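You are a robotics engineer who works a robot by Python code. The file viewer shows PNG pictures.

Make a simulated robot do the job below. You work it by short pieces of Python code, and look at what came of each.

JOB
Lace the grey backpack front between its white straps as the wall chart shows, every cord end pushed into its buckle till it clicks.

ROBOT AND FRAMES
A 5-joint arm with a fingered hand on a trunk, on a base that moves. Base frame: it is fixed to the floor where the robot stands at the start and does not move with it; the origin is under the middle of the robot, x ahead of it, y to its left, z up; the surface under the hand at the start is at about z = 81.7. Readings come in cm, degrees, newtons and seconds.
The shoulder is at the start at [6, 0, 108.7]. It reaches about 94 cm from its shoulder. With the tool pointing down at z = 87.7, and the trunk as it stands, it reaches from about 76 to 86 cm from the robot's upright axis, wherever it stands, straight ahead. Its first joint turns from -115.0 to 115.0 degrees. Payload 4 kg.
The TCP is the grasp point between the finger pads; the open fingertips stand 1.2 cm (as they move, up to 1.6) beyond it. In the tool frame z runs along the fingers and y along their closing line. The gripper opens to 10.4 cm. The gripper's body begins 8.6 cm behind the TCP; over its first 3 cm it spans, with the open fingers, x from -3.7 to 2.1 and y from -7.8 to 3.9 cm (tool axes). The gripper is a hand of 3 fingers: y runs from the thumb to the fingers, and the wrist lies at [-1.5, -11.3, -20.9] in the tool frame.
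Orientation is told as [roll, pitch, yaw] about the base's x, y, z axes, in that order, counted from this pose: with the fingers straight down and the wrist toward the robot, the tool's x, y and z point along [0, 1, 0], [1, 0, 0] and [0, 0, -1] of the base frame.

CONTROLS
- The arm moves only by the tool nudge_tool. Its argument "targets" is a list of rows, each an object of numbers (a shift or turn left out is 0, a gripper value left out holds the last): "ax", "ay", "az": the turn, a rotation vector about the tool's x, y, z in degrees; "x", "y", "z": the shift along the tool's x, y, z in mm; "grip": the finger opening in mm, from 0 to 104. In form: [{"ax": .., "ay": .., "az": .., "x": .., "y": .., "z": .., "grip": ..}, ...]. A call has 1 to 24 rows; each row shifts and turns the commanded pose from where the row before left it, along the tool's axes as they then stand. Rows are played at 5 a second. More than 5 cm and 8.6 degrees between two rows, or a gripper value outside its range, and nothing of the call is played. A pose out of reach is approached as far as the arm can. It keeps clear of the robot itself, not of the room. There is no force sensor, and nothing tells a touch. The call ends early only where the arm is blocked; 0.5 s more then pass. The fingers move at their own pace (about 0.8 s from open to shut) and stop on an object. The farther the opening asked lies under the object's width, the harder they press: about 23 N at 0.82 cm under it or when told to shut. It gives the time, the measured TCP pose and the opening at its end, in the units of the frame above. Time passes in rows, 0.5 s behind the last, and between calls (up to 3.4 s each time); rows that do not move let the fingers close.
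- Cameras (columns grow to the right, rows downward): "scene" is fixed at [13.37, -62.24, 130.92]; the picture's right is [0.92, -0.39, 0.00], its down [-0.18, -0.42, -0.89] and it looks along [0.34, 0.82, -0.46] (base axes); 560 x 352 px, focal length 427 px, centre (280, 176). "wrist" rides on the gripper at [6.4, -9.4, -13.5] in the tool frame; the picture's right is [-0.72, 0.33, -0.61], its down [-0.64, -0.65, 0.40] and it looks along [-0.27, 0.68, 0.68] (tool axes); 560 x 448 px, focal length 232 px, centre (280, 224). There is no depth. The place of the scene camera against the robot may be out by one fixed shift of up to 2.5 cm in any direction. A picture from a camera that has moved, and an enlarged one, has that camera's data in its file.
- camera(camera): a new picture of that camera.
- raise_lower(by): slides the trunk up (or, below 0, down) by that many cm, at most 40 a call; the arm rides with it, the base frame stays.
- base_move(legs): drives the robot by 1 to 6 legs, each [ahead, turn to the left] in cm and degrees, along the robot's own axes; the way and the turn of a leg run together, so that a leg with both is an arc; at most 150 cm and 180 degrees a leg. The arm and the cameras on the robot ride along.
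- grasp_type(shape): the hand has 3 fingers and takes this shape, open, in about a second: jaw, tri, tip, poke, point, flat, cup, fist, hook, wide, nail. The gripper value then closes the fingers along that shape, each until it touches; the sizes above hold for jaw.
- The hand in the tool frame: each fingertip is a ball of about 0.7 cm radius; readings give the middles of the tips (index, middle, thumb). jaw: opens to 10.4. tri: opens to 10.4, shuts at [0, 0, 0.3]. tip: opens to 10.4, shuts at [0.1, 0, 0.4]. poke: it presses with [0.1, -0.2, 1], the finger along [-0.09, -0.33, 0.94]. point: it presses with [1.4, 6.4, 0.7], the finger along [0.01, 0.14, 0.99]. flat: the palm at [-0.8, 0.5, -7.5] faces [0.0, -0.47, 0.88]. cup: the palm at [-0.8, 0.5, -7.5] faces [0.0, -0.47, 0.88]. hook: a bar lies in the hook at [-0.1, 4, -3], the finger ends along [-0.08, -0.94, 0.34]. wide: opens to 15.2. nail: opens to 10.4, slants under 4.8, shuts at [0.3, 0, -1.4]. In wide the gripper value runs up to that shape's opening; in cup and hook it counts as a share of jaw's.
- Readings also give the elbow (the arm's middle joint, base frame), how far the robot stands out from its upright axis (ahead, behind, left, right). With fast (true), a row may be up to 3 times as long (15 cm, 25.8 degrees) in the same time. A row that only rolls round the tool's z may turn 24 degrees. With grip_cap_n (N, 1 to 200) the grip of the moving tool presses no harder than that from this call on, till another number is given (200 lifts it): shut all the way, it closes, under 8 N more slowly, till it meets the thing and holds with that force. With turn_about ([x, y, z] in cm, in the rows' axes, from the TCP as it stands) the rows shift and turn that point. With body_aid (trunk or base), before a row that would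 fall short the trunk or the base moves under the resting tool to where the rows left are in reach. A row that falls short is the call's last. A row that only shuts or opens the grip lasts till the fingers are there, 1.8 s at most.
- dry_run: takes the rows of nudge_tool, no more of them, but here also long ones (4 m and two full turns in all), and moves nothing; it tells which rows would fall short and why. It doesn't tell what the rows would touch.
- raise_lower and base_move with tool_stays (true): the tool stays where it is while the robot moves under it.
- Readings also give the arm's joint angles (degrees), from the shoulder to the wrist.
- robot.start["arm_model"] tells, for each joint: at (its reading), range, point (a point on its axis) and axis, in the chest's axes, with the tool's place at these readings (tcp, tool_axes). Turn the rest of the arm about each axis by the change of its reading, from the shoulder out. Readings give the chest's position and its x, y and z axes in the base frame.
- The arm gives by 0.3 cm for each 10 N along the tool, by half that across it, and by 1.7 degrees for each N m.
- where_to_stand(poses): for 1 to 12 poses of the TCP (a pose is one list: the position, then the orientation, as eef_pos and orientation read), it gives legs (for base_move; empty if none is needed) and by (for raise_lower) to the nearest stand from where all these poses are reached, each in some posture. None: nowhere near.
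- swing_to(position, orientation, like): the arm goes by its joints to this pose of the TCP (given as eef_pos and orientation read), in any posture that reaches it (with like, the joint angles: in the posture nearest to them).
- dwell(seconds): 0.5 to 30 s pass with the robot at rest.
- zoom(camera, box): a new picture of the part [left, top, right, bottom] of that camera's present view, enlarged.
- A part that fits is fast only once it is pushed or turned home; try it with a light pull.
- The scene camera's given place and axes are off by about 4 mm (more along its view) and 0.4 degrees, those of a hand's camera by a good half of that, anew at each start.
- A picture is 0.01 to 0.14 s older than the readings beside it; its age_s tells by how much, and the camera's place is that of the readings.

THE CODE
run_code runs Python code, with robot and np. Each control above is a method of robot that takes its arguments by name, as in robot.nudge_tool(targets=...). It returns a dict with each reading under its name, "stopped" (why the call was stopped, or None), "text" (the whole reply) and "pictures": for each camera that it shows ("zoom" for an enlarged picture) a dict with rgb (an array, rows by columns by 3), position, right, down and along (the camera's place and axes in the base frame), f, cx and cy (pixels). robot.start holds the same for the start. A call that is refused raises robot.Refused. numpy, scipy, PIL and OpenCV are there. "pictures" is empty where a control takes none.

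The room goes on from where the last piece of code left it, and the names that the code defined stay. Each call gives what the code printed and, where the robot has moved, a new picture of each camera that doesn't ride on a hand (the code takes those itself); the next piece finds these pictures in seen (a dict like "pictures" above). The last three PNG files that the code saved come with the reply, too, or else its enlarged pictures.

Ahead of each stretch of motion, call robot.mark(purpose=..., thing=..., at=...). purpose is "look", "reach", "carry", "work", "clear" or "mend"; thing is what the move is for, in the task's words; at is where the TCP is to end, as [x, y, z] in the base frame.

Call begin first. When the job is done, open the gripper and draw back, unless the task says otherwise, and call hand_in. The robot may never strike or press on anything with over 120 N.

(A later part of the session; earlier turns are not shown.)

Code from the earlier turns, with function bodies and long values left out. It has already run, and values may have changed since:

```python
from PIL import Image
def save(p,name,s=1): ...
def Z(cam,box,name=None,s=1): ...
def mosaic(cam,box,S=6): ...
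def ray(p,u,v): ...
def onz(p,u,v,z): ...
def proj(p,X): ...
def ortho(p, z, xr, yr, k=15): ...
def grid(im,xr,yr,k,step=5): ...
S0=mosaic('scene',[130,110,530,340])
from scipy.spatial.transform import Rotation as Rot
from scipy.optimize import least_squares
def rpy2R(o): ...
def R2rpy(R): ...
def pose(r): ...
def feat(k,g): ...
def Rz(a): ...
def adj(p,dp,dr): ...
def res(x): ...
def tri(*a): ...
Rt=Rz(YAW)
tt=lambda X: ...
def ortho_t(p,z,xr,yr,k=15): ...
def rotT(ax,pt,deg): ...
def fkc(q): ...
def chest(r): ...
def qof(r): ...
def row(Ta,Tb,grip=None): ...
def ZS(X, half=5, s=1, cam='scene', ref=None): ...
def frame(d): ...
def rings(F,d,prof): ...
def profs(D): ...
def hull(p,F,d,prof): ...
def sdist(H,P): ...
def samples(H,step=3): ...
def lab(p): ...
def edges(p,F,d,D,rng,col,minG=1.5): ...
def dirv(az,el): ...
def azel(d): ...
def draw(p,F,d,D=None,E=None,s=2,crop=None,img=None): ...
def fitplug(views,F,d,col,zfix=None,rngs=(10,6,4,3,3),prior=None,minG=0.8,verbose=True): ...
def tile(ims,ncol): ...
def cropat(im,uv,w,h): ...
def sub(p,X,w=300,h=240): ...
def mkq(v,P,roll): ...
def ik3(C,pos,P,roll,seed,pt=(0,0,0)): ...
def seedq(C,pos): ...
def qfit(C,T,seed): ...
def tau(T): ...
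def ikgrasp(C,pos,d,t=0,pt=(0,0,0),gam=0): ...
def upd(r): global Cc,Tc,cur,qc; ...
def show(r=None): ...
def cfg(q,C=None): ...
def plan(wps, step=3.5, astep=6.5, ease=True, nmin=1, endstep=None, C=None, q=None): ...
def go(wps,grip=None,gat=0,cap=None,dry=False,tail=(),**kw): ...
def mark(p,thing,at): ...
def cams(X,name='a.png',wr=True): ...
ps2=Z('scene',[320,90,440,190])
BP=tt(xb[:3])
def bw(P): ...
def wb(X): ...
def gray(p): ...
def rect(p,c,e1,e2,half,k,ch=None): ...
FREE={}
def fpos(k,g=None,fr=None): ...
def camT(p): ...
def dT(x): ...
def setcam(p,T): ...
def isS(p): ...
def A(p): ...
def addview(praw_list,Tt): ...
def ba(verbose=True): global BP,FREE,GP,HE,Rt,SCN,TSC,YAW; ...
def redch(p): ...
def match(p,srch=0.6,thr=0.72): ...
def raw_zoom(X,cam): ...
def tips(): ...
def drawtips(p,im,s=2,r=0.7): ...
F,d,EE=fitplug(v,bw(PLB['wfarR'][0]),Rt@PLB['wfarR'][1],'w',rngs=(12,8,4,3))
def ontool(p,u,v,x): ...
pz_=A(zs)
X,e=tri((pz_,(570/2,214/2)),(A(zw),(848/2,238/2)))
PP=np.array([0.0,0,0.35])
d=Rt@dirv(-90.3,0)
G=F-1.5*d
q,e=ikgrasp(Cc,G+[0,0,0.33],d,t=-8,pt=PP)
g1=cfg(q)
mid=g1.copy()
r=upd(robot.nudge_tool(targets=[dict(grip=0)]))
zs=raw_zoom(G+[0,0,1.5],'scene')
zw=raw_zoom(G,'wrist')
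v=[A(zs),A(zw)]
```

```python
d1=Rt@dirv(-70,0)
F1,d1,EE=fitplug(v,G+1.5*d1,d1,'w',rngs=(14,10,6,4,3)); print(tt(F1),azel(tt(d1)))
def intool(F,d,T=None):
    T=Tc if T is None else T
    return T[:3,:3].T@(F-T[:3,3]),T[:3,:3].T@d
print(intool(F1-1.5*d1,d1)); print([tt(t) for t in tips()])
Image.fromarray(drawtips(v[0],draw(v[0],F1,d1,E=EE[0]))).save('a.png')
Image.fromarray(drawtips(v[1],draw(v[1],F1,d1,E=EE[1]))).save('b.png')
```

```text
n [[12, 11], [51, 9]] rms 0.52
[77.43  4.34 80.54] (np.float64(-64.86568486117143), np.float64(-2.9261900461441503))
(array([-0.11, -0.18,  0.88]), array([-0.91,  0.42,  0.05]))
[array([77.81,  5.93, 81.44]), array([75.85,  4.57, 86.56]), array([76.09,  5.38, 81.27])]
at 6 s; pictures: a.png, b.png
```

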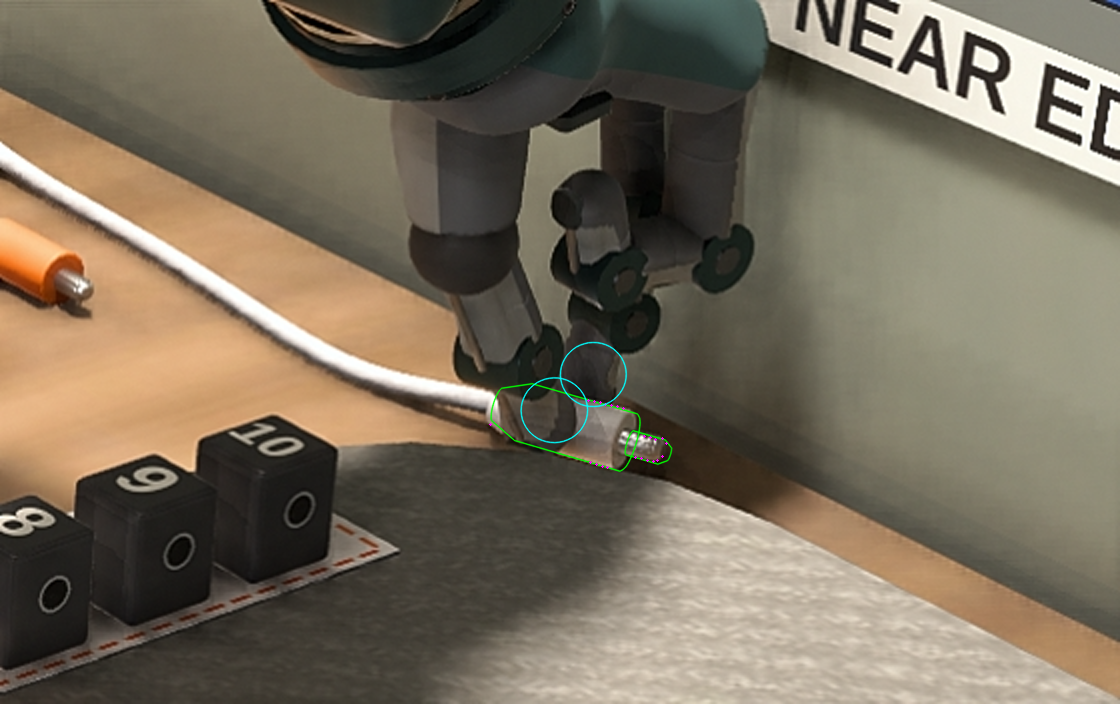

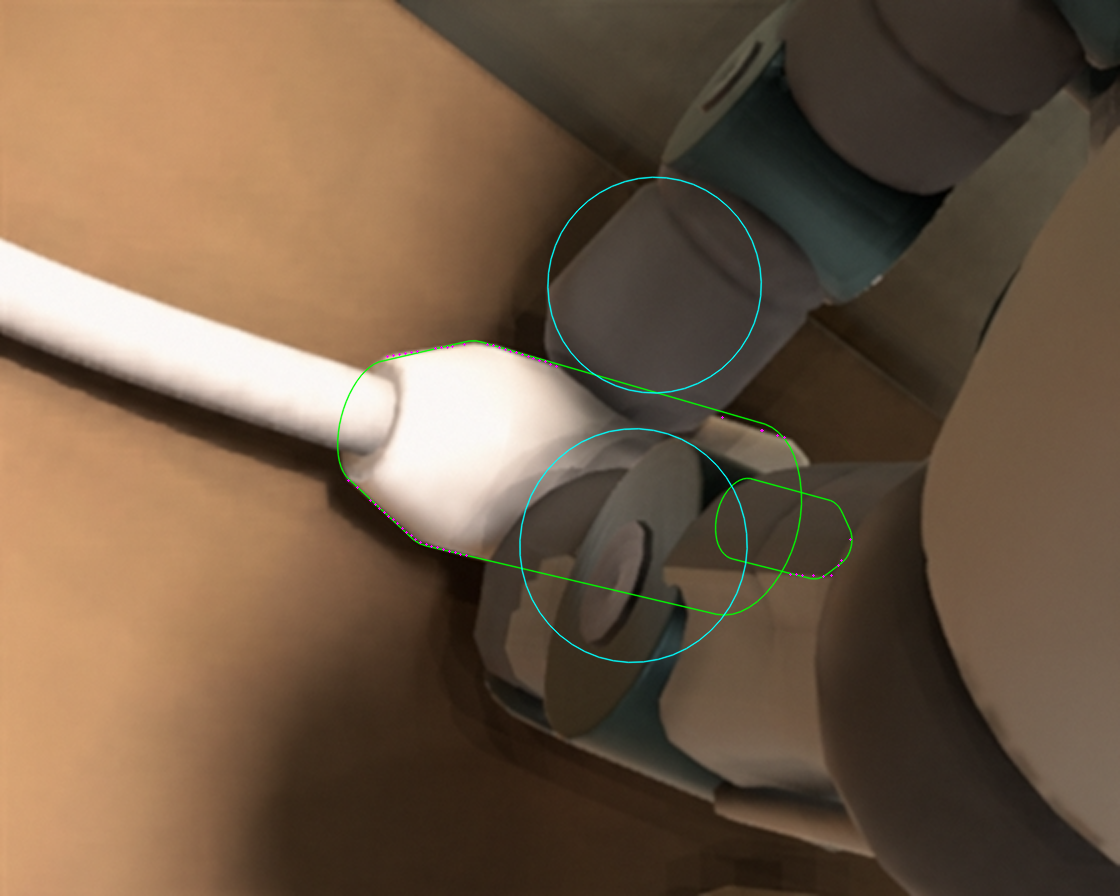

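```python
G=Rt@np.array([76.75,5.8,80.8])
q,e=ikgrasp(Cc,G,Rt@dirv(-88,0),t=-5,pt=PP); g1=cfg(q)
mark('mend','white cord (far), right end',g1)
Tl=plan([g1],nmin=2); rows=[dict(grip=22)]+[row(a,b) for a,b in zip(Tl,Tl[1:])]
r=upd(robot.nudge_tool(targets=rows)); show(); print(r['fingertips'],[tt(t) for t in tips()])
zs=raw_zoom(G+[0,0,1.5],'scene'); zw=raw_zoom(G,'wrist')
v=[A(zs),A(zw)]
d1=Rt@dirv(-80,0)
F1,d1,EE=fitplug(v,G+1.5*d1-[0,0,0.1],d1,'w',rngs=(14,10,6,4,3)); print(tt(F1),azel(tt(d1)),intool(F1-1.5*d1,d1))
Image.fromarray(drawtips(v[0],draw(v[0],F1,d1,E=EE[0]))).save('a.png')
Image.fromarray(drawtips(v[1],draw(v[1],F1,d1,E=EE[1]))).save('b.png')
```

```text
t 8.1 tcp(t) [76.7   5.85 81.37] rpy [2.0, -4.8, 13.6] gap 2.29 q [-16.3  57.2  78.6   2.3   3.2] stop None
[[-0.05, 1.87, 0.35], [-0.96, -0.4, -4.7], [0.16, -1.87, 0.27]] [array([78.59,  5.87, 81.18]), array([75.94,  4.71, 85.98]), array([74.85,  5.97, 80.95])]
n [[26, 11], [81, 9]] rms 0.32
[76.99  4.14 80.73] (np.float64(-75.99798013522746), np.float64(-0.2511903171548168)) (array([-0.27, -0.13,  0.62]), array([-0.98,  0.21, -0.01]))
at 8 s; pictures: scene, a.png, b.png
```

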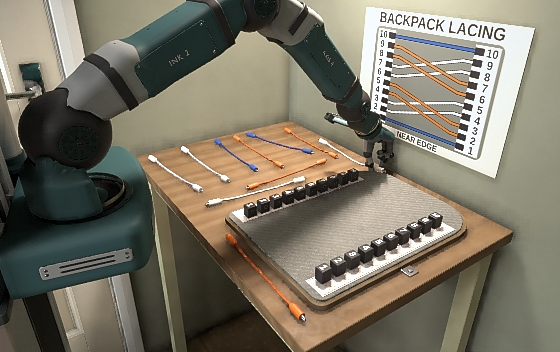

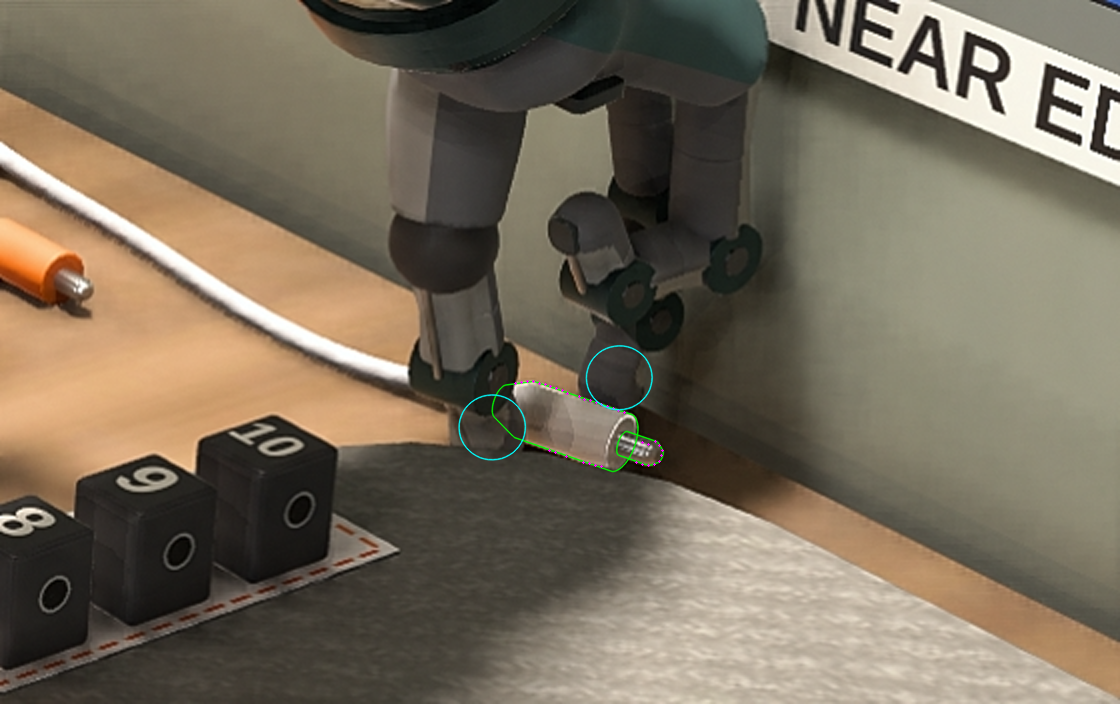

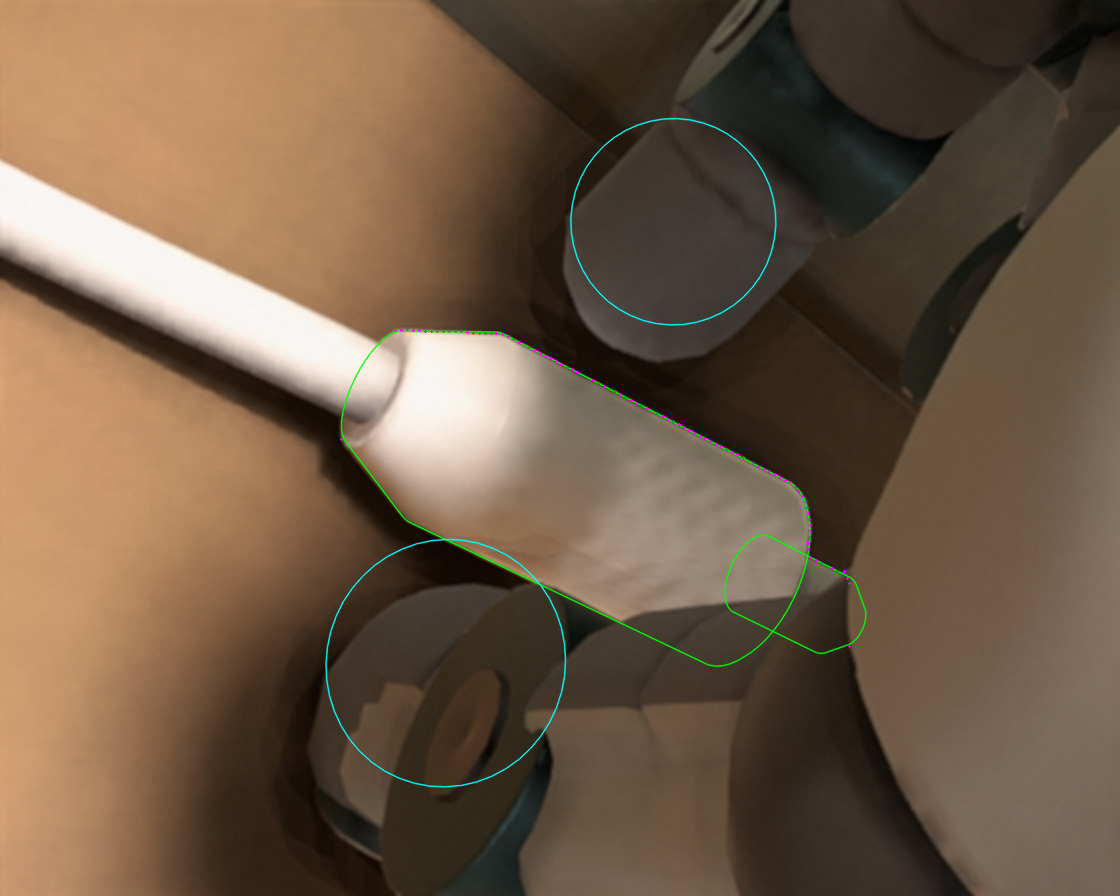

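```python
r=upd(robot.nudge_tool(targets=[dict(grip=0)],grip_cap_n=12)); show(); print(r['fingertips'],[tt(t) for t in tips()])
def look(F,d,col,rngs=(14,10,6,4,3),prior=None,off=(0,0,0.8)):
    global v,zs,zw
    zs=raw_zoom(F-1.2*d+off,'scene'); zw=raw_zoom(F-1.2*d,'wrist')
    v=[A(zs),A(zw)]
    F1,d1,EE=fitplug(v,F,d,col,rngs=rngs,prior=prior); print('F',tt(F1),'azel',np.round(azel(tt(d1)),1),'in tool',intool(F1-1.5*d1,d1))
    Image.fromarray(drawtips(v[0],draw(v[0],F1,d1,E=EE[0]))).save('a.png')
    Image.fromarray(drawtips(v[1],draw(v[1],F1,d1,E=EE[1]))).save('b.png')
    return F1,d1
F1,d1=look(F1,d1,'w')
```

```text
t 9.6 tcp(t) [76.38  5.89 81.44] rpy [2.1, -4.8, 13.7] gap 0.45 q [-16.3  57.1  78.8   2.2   3.2] stop None
[[0.09, 0.75, 0.4], [-0.9, -0.42, -5.23], [-0.08, -1.32, 0.34]] [array([77.16,  6.02, 81.11]), array([75.56,  4.77, 86.58]), array([75.09,  5.78, 80.99])]
n [[9, 4], [15, 8]] rms 0.39
F [77.19  3.83 80.38] azel [-72.3  -1.7] in tool (array([-0.68,  0.25,  1.01]), array([-0.96,  0.27,  0.02]))
at 10 s; pictures: scene, a.png, b.png
```

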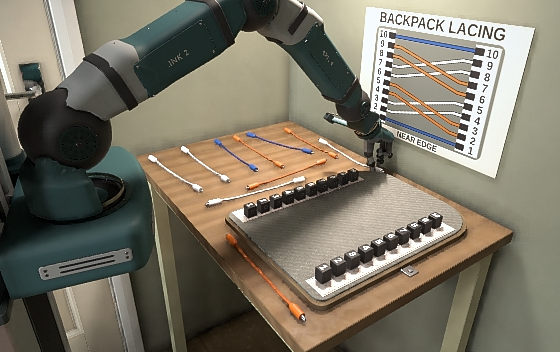

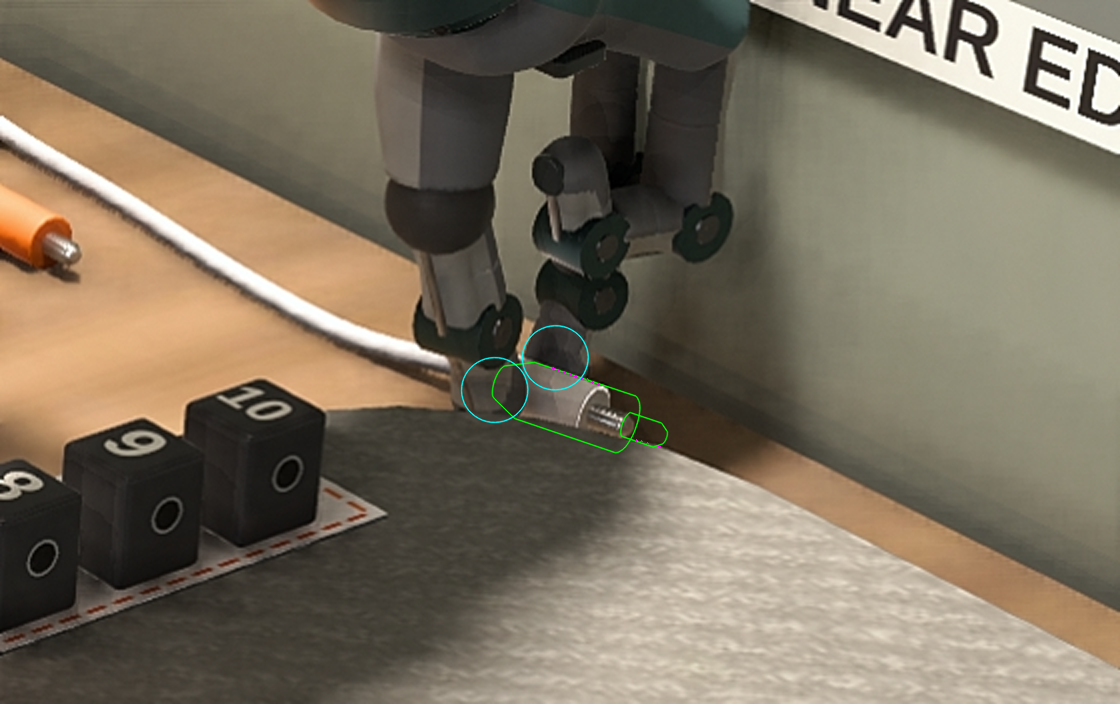

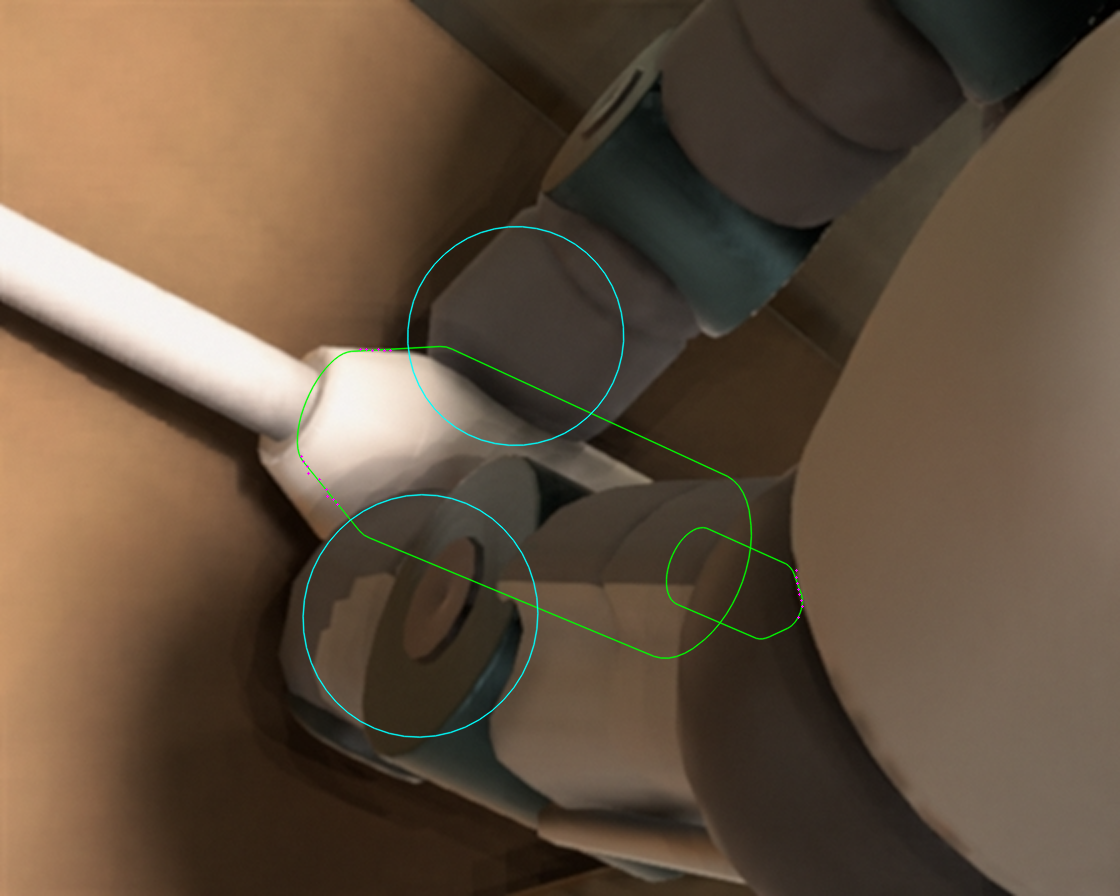

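```python
d1=Rt@dirv(-80,0); F1,d1,EE=fitplug(v,Rt@np.array([76.1,5.75,80.65])+1.5*d1,d1,'w',rngs=(10,6,4,3)); print(tt(F1),azel(tt(d1)),intool(F1-1.5*d1,d1))
hF,hd=intool(F1,d1)
c0=cfg(qc); w1=c0.copy(); w1[:3]+=Rt@[-0.1,0,1.5]; w2=c0.copy(); w2[:3]+=Rt@[-2.0,2.0,8]
mark('carry','white cord (far)',w2)
r=go([w1,w2],step=2.0); print(r['fingertips'])
F1,d1=look(Tc[:3,:3]@hF+Tc[:3,3],Tc[:3,:3]@hd,'w')
save(Z('scene',[290,90,430,190]),'c.png',2)
```

```text
n [[9, 10], [23, 2]] rms 0.50
[76.27  4.31 80.76] (np.float64(-74.86452253902857), np.float64(-10.47902781533774)) (array([-0.15, -0.53,  0.36]), array([-0.96,  0.21,  0.17]))
t 11.2 tcp(t) [74.46  7.59 88.94] rpy [1.9, -4.9, 15.5] gap 0.44 q [-17.9  46.   85.7   6.4   2.8] stop None
  rows 6 err(t) [ 0.08 -0.29 -0.5 ] rot [-0.1  -0.24  0.  ]
[[0.09, 0.75, 0.4], [-0.77, -0.31, -5.92], [-0.08, -1.32, 0.34]]
n [[20, 10], [32, 0]] rms 0.37
F [74.57  5.9  88.22] azel [-77.4   1.6] in tool (array([-0.24, -0.3 ,  0.73]), array([-0.99,  0.16, -0.05]))
at 13 s; pictures: scene, a.png, b.png, c.png
```

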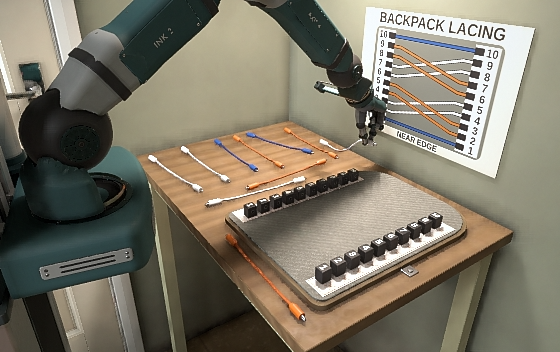

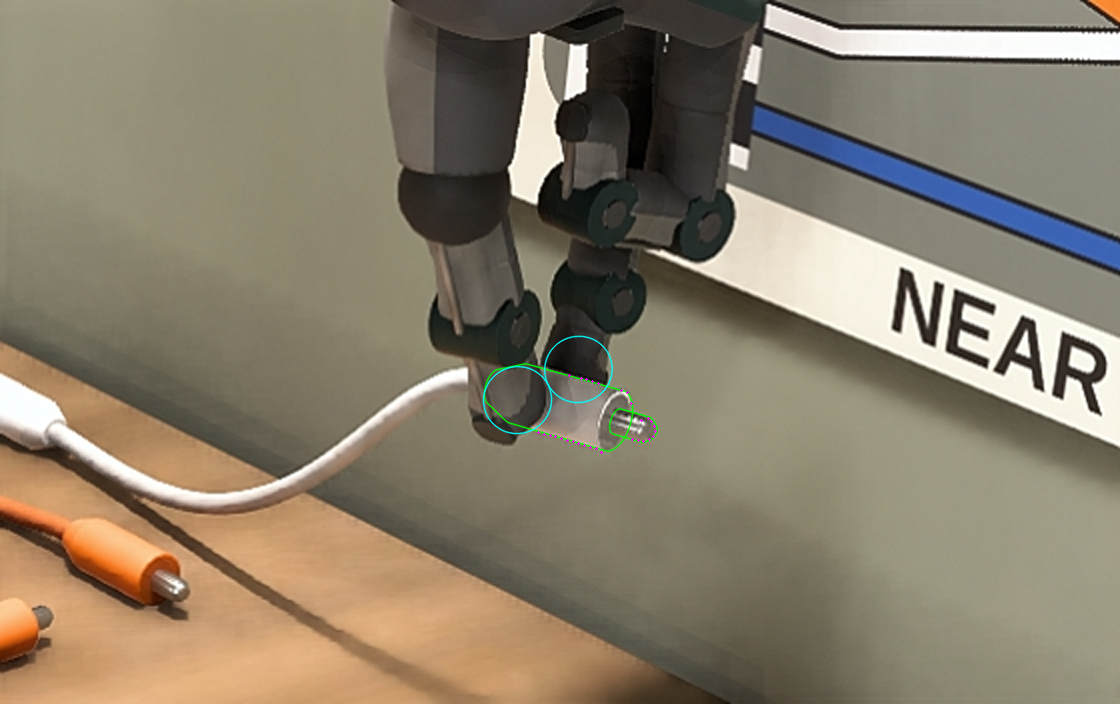

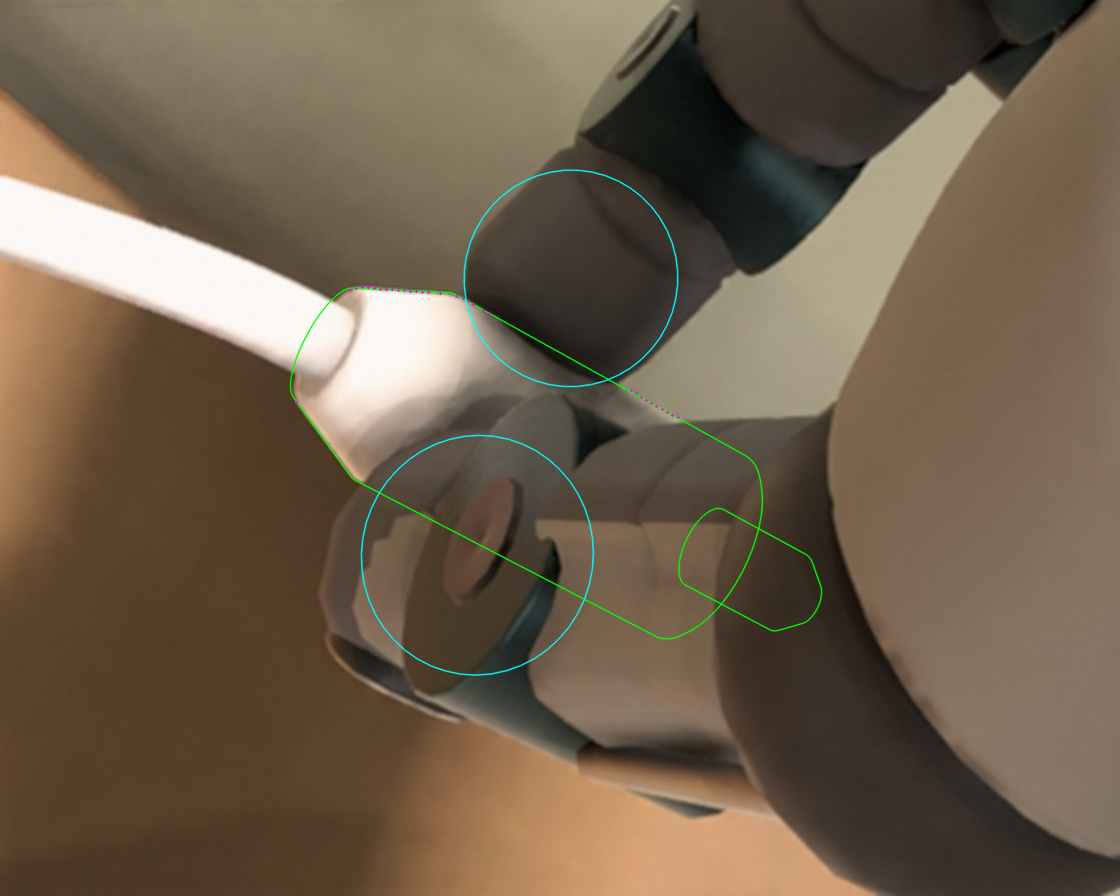

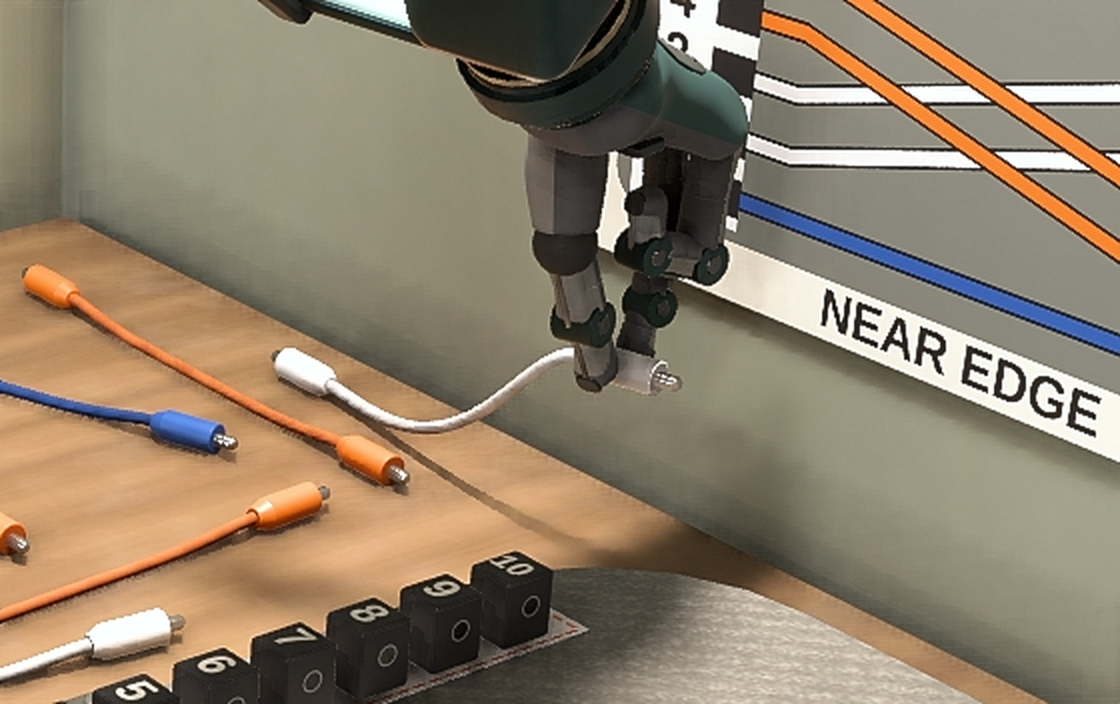

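```python
hF,hd=intool(F1,d1)
Tcmd=Cc@fkc(qc)
def rowT(r):
    return dT(np.array([r.get('x',0)/10,r.get('y',0)/10,r.get('z',0)/10,r.get('ax',0),r.get('ay',0),r.get('az',0)]))
def play(rows,cap=None,free=True):
    global Tcmd
    k={} if cap is None else dict(grip_cap_n=cap)
    r=upd(robot.nudge_tool(targets=rows,**k))
    for a in rows: Tcmd=Tcmd@rowT(a)
    show(); e=Tc[:3,3]-Tcmd[:3,3]; er=np.degrees(Rot.from_matrix(Tcmd[:3,:3].T@Tc[:3,:3]).as_rotvec())
    print('  rows',len(rows),'meas-cmd(t)',tt(e),'rot',er,'tips',r['fingertips'][0],r['fingertips'][2])
    if r['stopped']: Tcmd=Cc@fkc(qc)
    elif free:
        Tcmd=Tcmd.copy(); Tcmd[:3,3]+=0.3*e; Tcmd[:3,:3]=Tcmd[:3,:3]@Rot.from_rotvec(np.radians(er*0.2)).as_matrix()
    return r
def qcmd(): return qfit(Cc,Tcmd,qc)[0]
def mkrows(wps,grip=None,gat=0,**kw):
    Tl=plan(wps,q=qcmd(),**kw); Tl[0]=Tcmd
    rows=[row(a,b) for a,b in zip(Tl,Tl[1:])]
    if grip is not None: rows[min(gat,len(rows)-1)]['grip']=grip
    return rows
def go(wps,grip=None,gat=0,cap=None,dry=False,head=(),tail=(),free=True,**kw):
    rows=list(head)+mkrows(wps,grip,gat,**kw)+list(tail)
    t=robot.dry_run(targets=rows)['text']
    if dry or not t.startswith('every'): print(len(rows),t); return None
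    return play(rows,cap,free)
def WP(u,v,z,P,roll): return np.r_[Rt@[u,v,z],P,roll]
wps=[WP(74,13,98,140,2),WP(70,15,106,148,1),WP(58,12,109,166,0),WP(46,8,109,180,0)]
mark('carry','white cord (far)',wps[-1])
r=go(wps,step=3.5)
def wfull(name='b.png'):
    p=robot.camera(camera='wrist')['pictures']['wrist']; save(p,name,2); return p
wf=wfull()
```

```text
t 16.2 tcp(t) [ 46.08   8.19 109.09] rpy [0.0, 37.1, 22.9] gap 0.38 q [-22.9  11.1  99.1  69.9   0. ] stop None
  rows 15 meas-cmd(t) [0.08 0.19 0.09] rot [ 0.1  -0.05 -0.06] tips [0.09, 0.75, 0.4] [0.15, -1.13, 0.35]
at 17 s; pictures: scene, b.png
```

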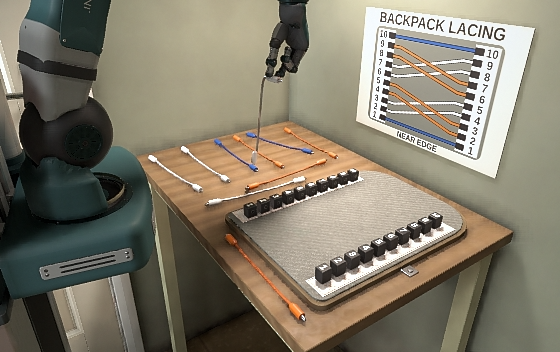

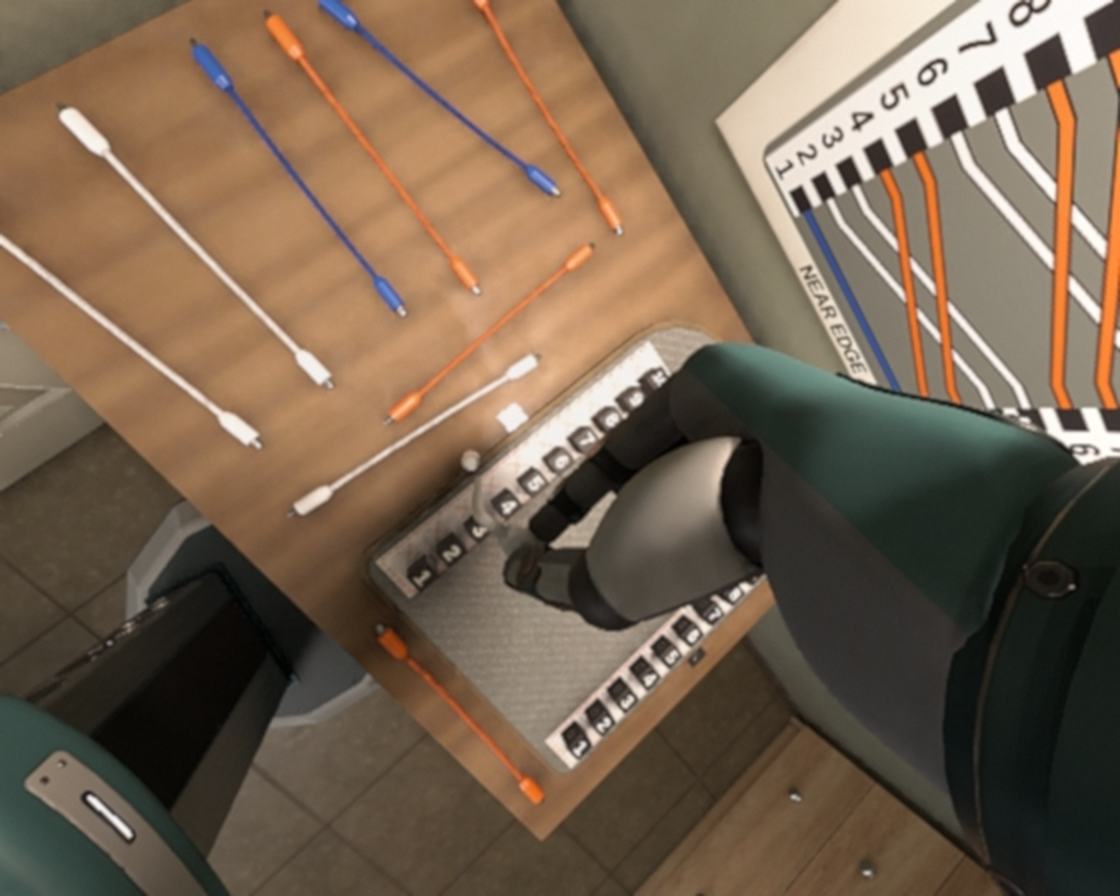

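```python
W2=mosaic('wrist',[160,40,460,400],3); addview([W2],Tc); ba()
wfa=A(wf)
for z in (15,25,35):
    print(z,[np.round(onz(wfa,a/2,b/2,z)[:2],1).tolist() for a,b in [(170,507),(131,575),(126,618),(268,724),(312,724),(368,694)]])
Fh,dh=Tc[:3,:3]@hF+Tc[:3,3],Tc[:3,:3]@hd
F1,d1=look(Fh,dh,'w')
save(Z('wrist',[20,220,220,400]),'c.png',2)
```

```text
view 41 [('C', 0, 0), ('C', 0, 3), ('C', 0, 4), ('C', 0, 5), ('C', 0, 6), ('C', 0, 7), ('C', 0, 8), ('C', 0, 9), ('C', 0, 10), ('C', 0, 11), ('C', 0, 12), ('C', 0, 14), ('C', 0, 15), ('C', 0, 16), ('C', 0, 18), ('N', -1, 1), ('N', -1, 2), ('N', -1, 3), ('N', -1, 4), ('N', -1, 5), ('N', -1, 6), ('N', -1, 7), ('N', -1, 8), ('N', 1, 1), ('N', 1, 2), ('N', 1, 4), ('N', 1, 5), ('N', 1, 6), ('N', 1, 7), ('N', 1, 8), ('N', 1, 9), ('X', 1, 1), ('X', 1, 2), ('X', 1, 3), ('X', 1, 4), ('X', 1, 5), ('X', 1, 6), ('X', 1, 7), ('X', 1, 8), ('X', 1, 9), ('X', 1, 10)]
BP [51.15 -8.78 81.84] +- [0.1  0.16 0.09] yaw 11.86 g [11.97  2.63 13.86 10.95  1.5   0.04 -0.02] 
scene [-1.33  0.57  0.38 -0.01 -0.23 -0.4 ] HE [ 0.   -0.12  0.01 -0.03  0.06  0.01] +- [0.12 0.13 0.11 0.08 0.07 0.09] rms 0.55 
 [[ 0.1   0.01 -0.04 -0.08  0.03  0.04]
 [-0.06 -0.02 -0.01 -0.02 -0.02  0.02]
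 [-0.03  0.01  0.05  0.1  -0.03 -0.04]]
15 [[-9.8, 27.5], [-22.0, 18.7], [-26.9, 11.5], [-17.4, -23.1], [-10.5, -28.4], [2.2, -29.2]]
25 [[-5.2, 27.2], [-16.2, 19.2], [-20.7, 12.6], [-12.1, -18.9], [-5.8, -23.7], [5.8, -24.4]]
35 [[-0.5, 26.8], [-10.5, 19.6], [-14.5, 13.7], [-6.8, -14.6], [-1.1, -19.0], [9.3, -19.6]]
n [[3, 0], [6, 4]] rms 0.39
F [ 45.98   6.37 108.82] azel [-70.4  -2.7] in tool (array([-0.32, -0.42,  0.56]), array([-0.99,  0.15, -0.05]))
at 25 s; pictures: a.png, b.png, c.png
```

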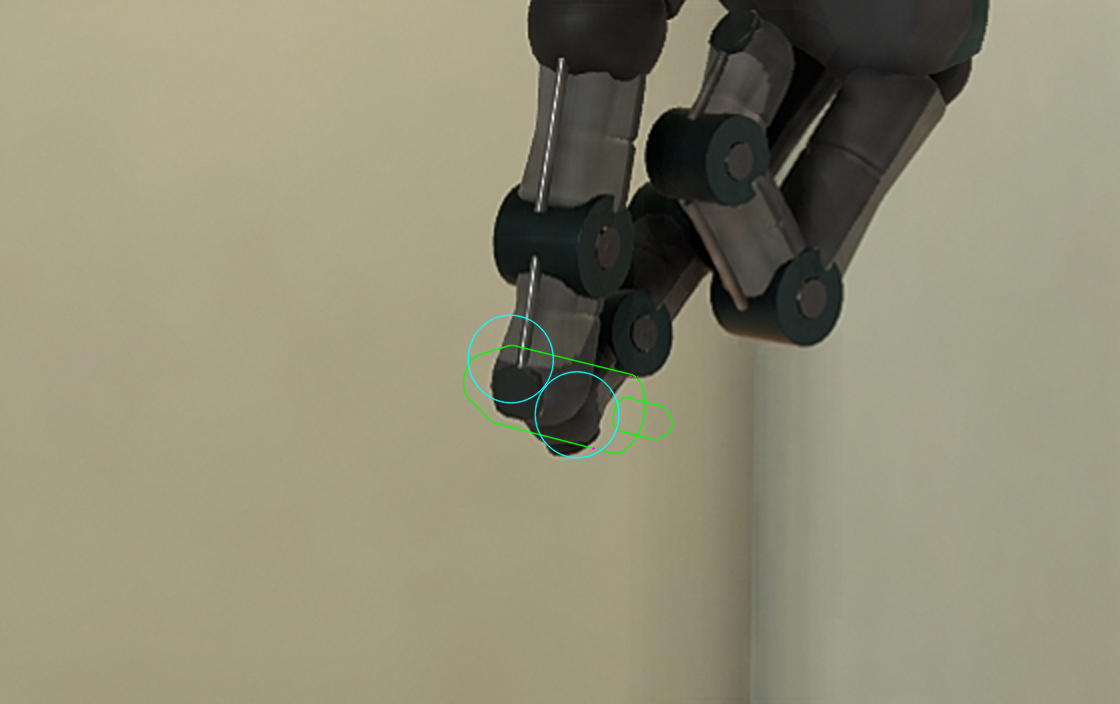

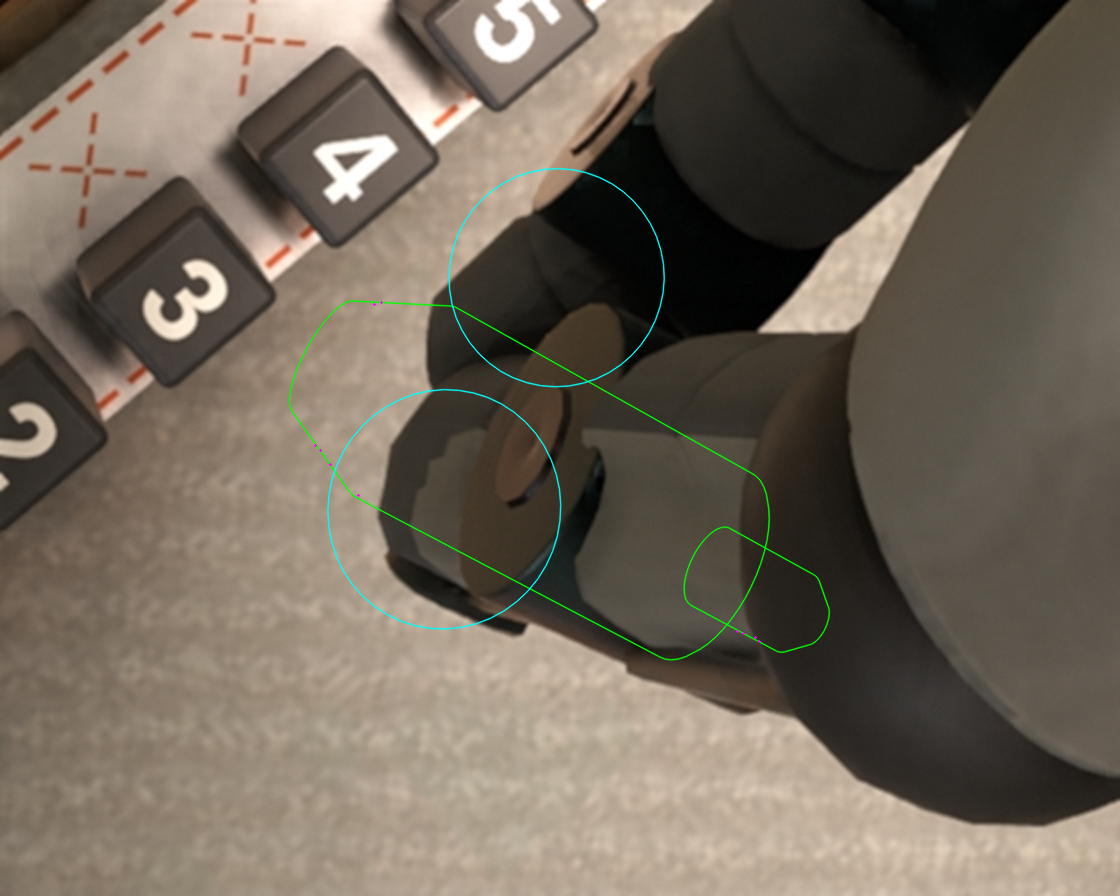

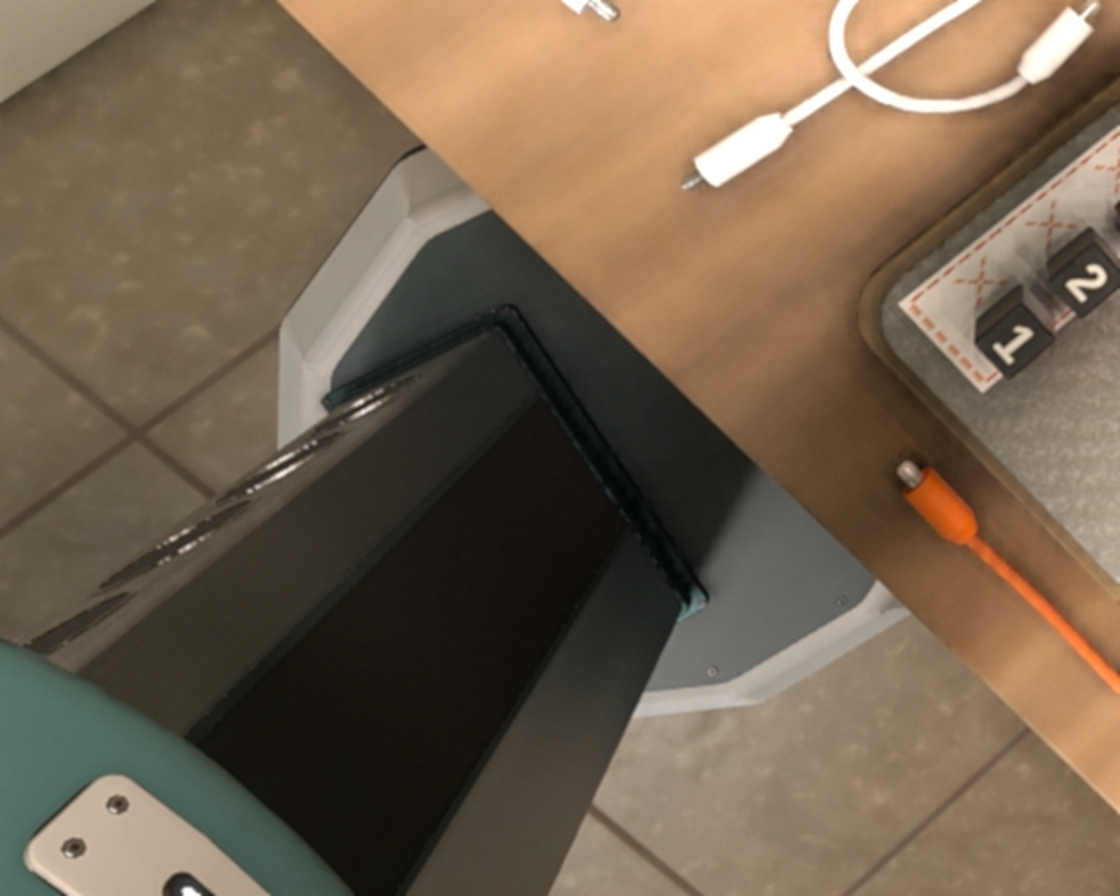

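```python
def sview(name='o.png',z=80.6,xr=(22,82),yr=(-30,52),k=16,box=(130,110,530,340),S_=3):
    p=A(mosaic('scene',list(box),S_)); im=ortho_t(p,z,xr,yr,k); Image.fromarray(grid(im,xr,yr,k)).save(name); return p
Sm=sview()
Wm=A(mosaic('wrist',[60,60,360,330],3)); xr,yr=(22,82),(-10,52)
Image.fromarray(grid(ortho_t(Wm,80.6,xr,yr,18),xr,yr,18)).save('a.png')
save(Z('scene',[190,150,330,238]),'b.png',2)
```

```text
at 25 s; pictures: o.png, a.png, b.png
```

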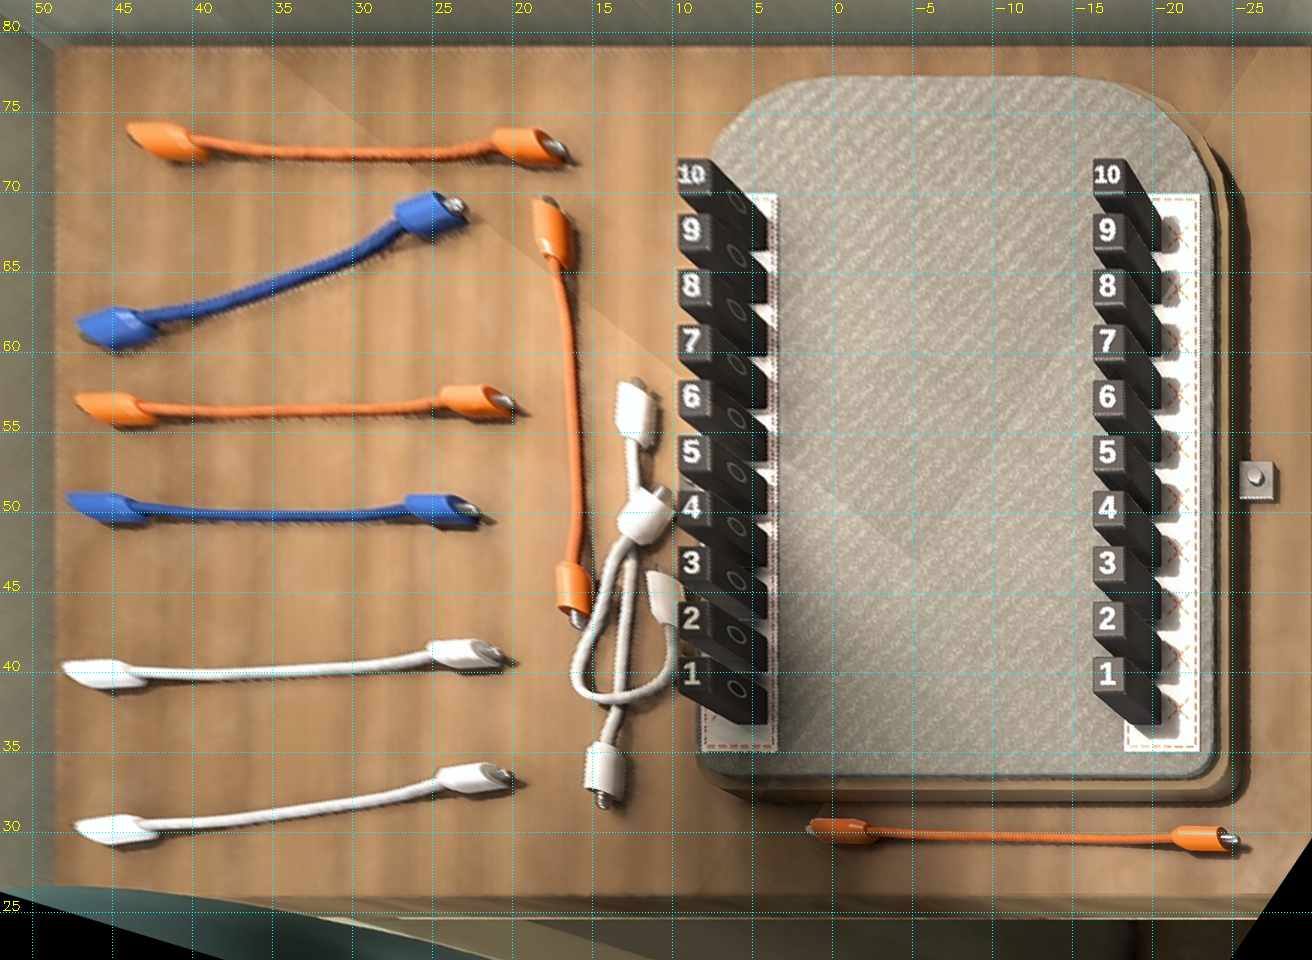

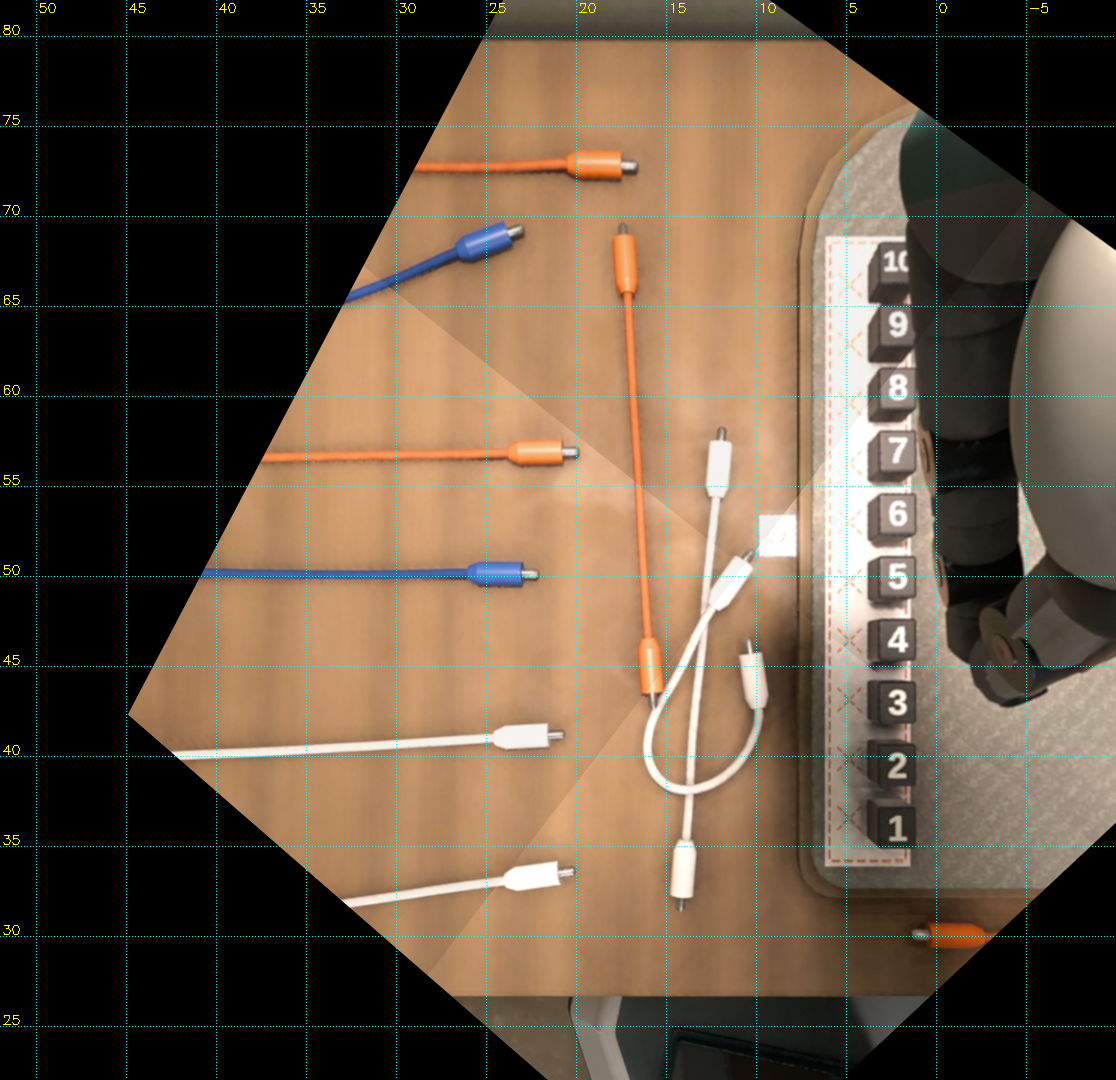

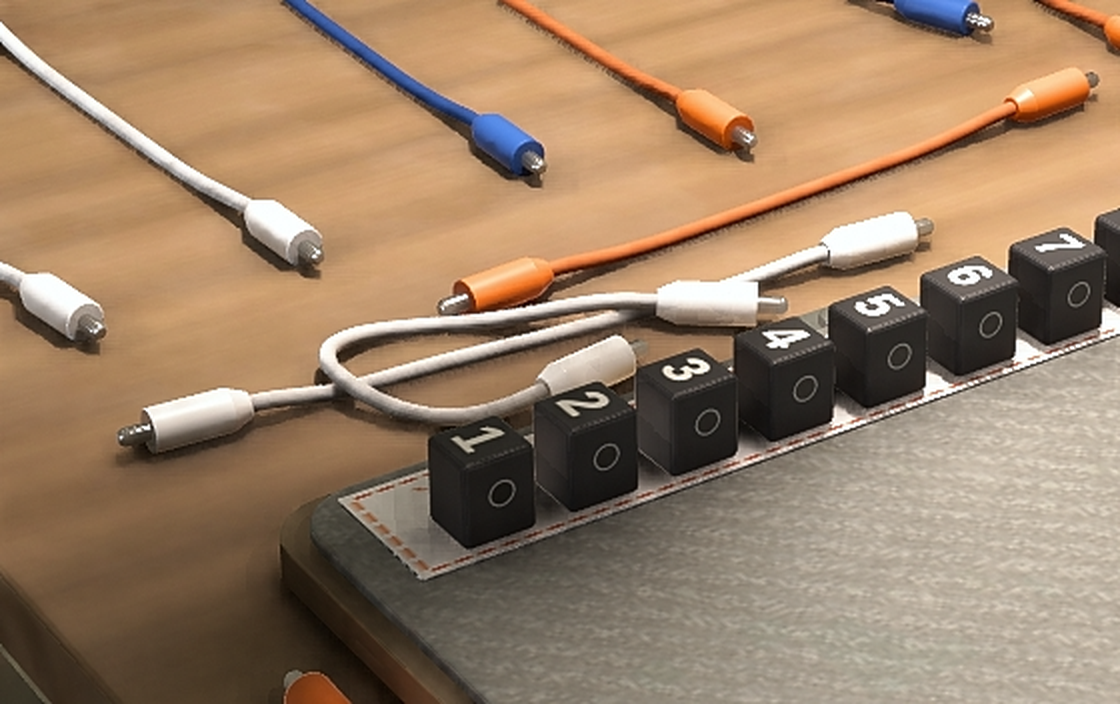

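```python
print('table corner',tt(onz(A(S0),2301,735,80.15)),tt(onz(A(S0),958,65,80.15)))
S=A(S0)
def az_(p,u,v): d_=tt(ray(p,u,v)); return d_[1]/d_[0]
cp=tt(S['position']); print(cp)
sl=[az_(S,2030,1375),az_(S,1985,1375),az_(S,1880,1375)]
def f(x):
    s_,w=x; U,V=79.8,-29.5
    P=[(U-s_,V+s_),(U-s_-w,V+s_),(U-s_-w,V+s_+w)]
    return [(b-cp[1])-k*(a-cp[0]) for (a,b),k in zip(P,sl)]
s=least_squares(f,[1,4]); print(s.x,s.fun)
for u_ in (248,275,333):
    d_=tt(ray(S,u_,1370)); print([np.round(cp+d_*(v_-cp[1])/d_[1],1) for v_ in (45,49.5)])
Wf=A(wf)
print('edge',[tt(onz(Wf,a/2,b/2,80.15)) for a,b in [(100,421),(380,690),(541,839)]])
print('wall foot',[tt(onz(Wf,a/2,b/2,0)) for a,b in [(0,492),(105,424)]])
```

```text
table corner [ 79.51 -29.89  80.15] [79.71 49.59 80.15]
[ -0.76 -62.84 130.24]
[1.67 3.94] [-0.05  0.08 -0.02]
[array([27.7, 45. , 12.8]), array([28.9, 49.5,  7.9])]
[array([29.2, 45. , 11.9]), array([30.5, 49.5,  7. ])]
[array([32.6, 45. ,  9.8]), array([34. , 49.5,  4.8])]
edge [array([26.19, 28.72, 80.15]), array([26.18, -3.77, 80.15]), array([ 26.58, -29.11,  80.15])]
wall foot [array([-30.75,  52.61,   0.  ]), array([-7.58, 52.44,  0.  ])]
at 25 s; pictures: none, as the robot has not moved
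```

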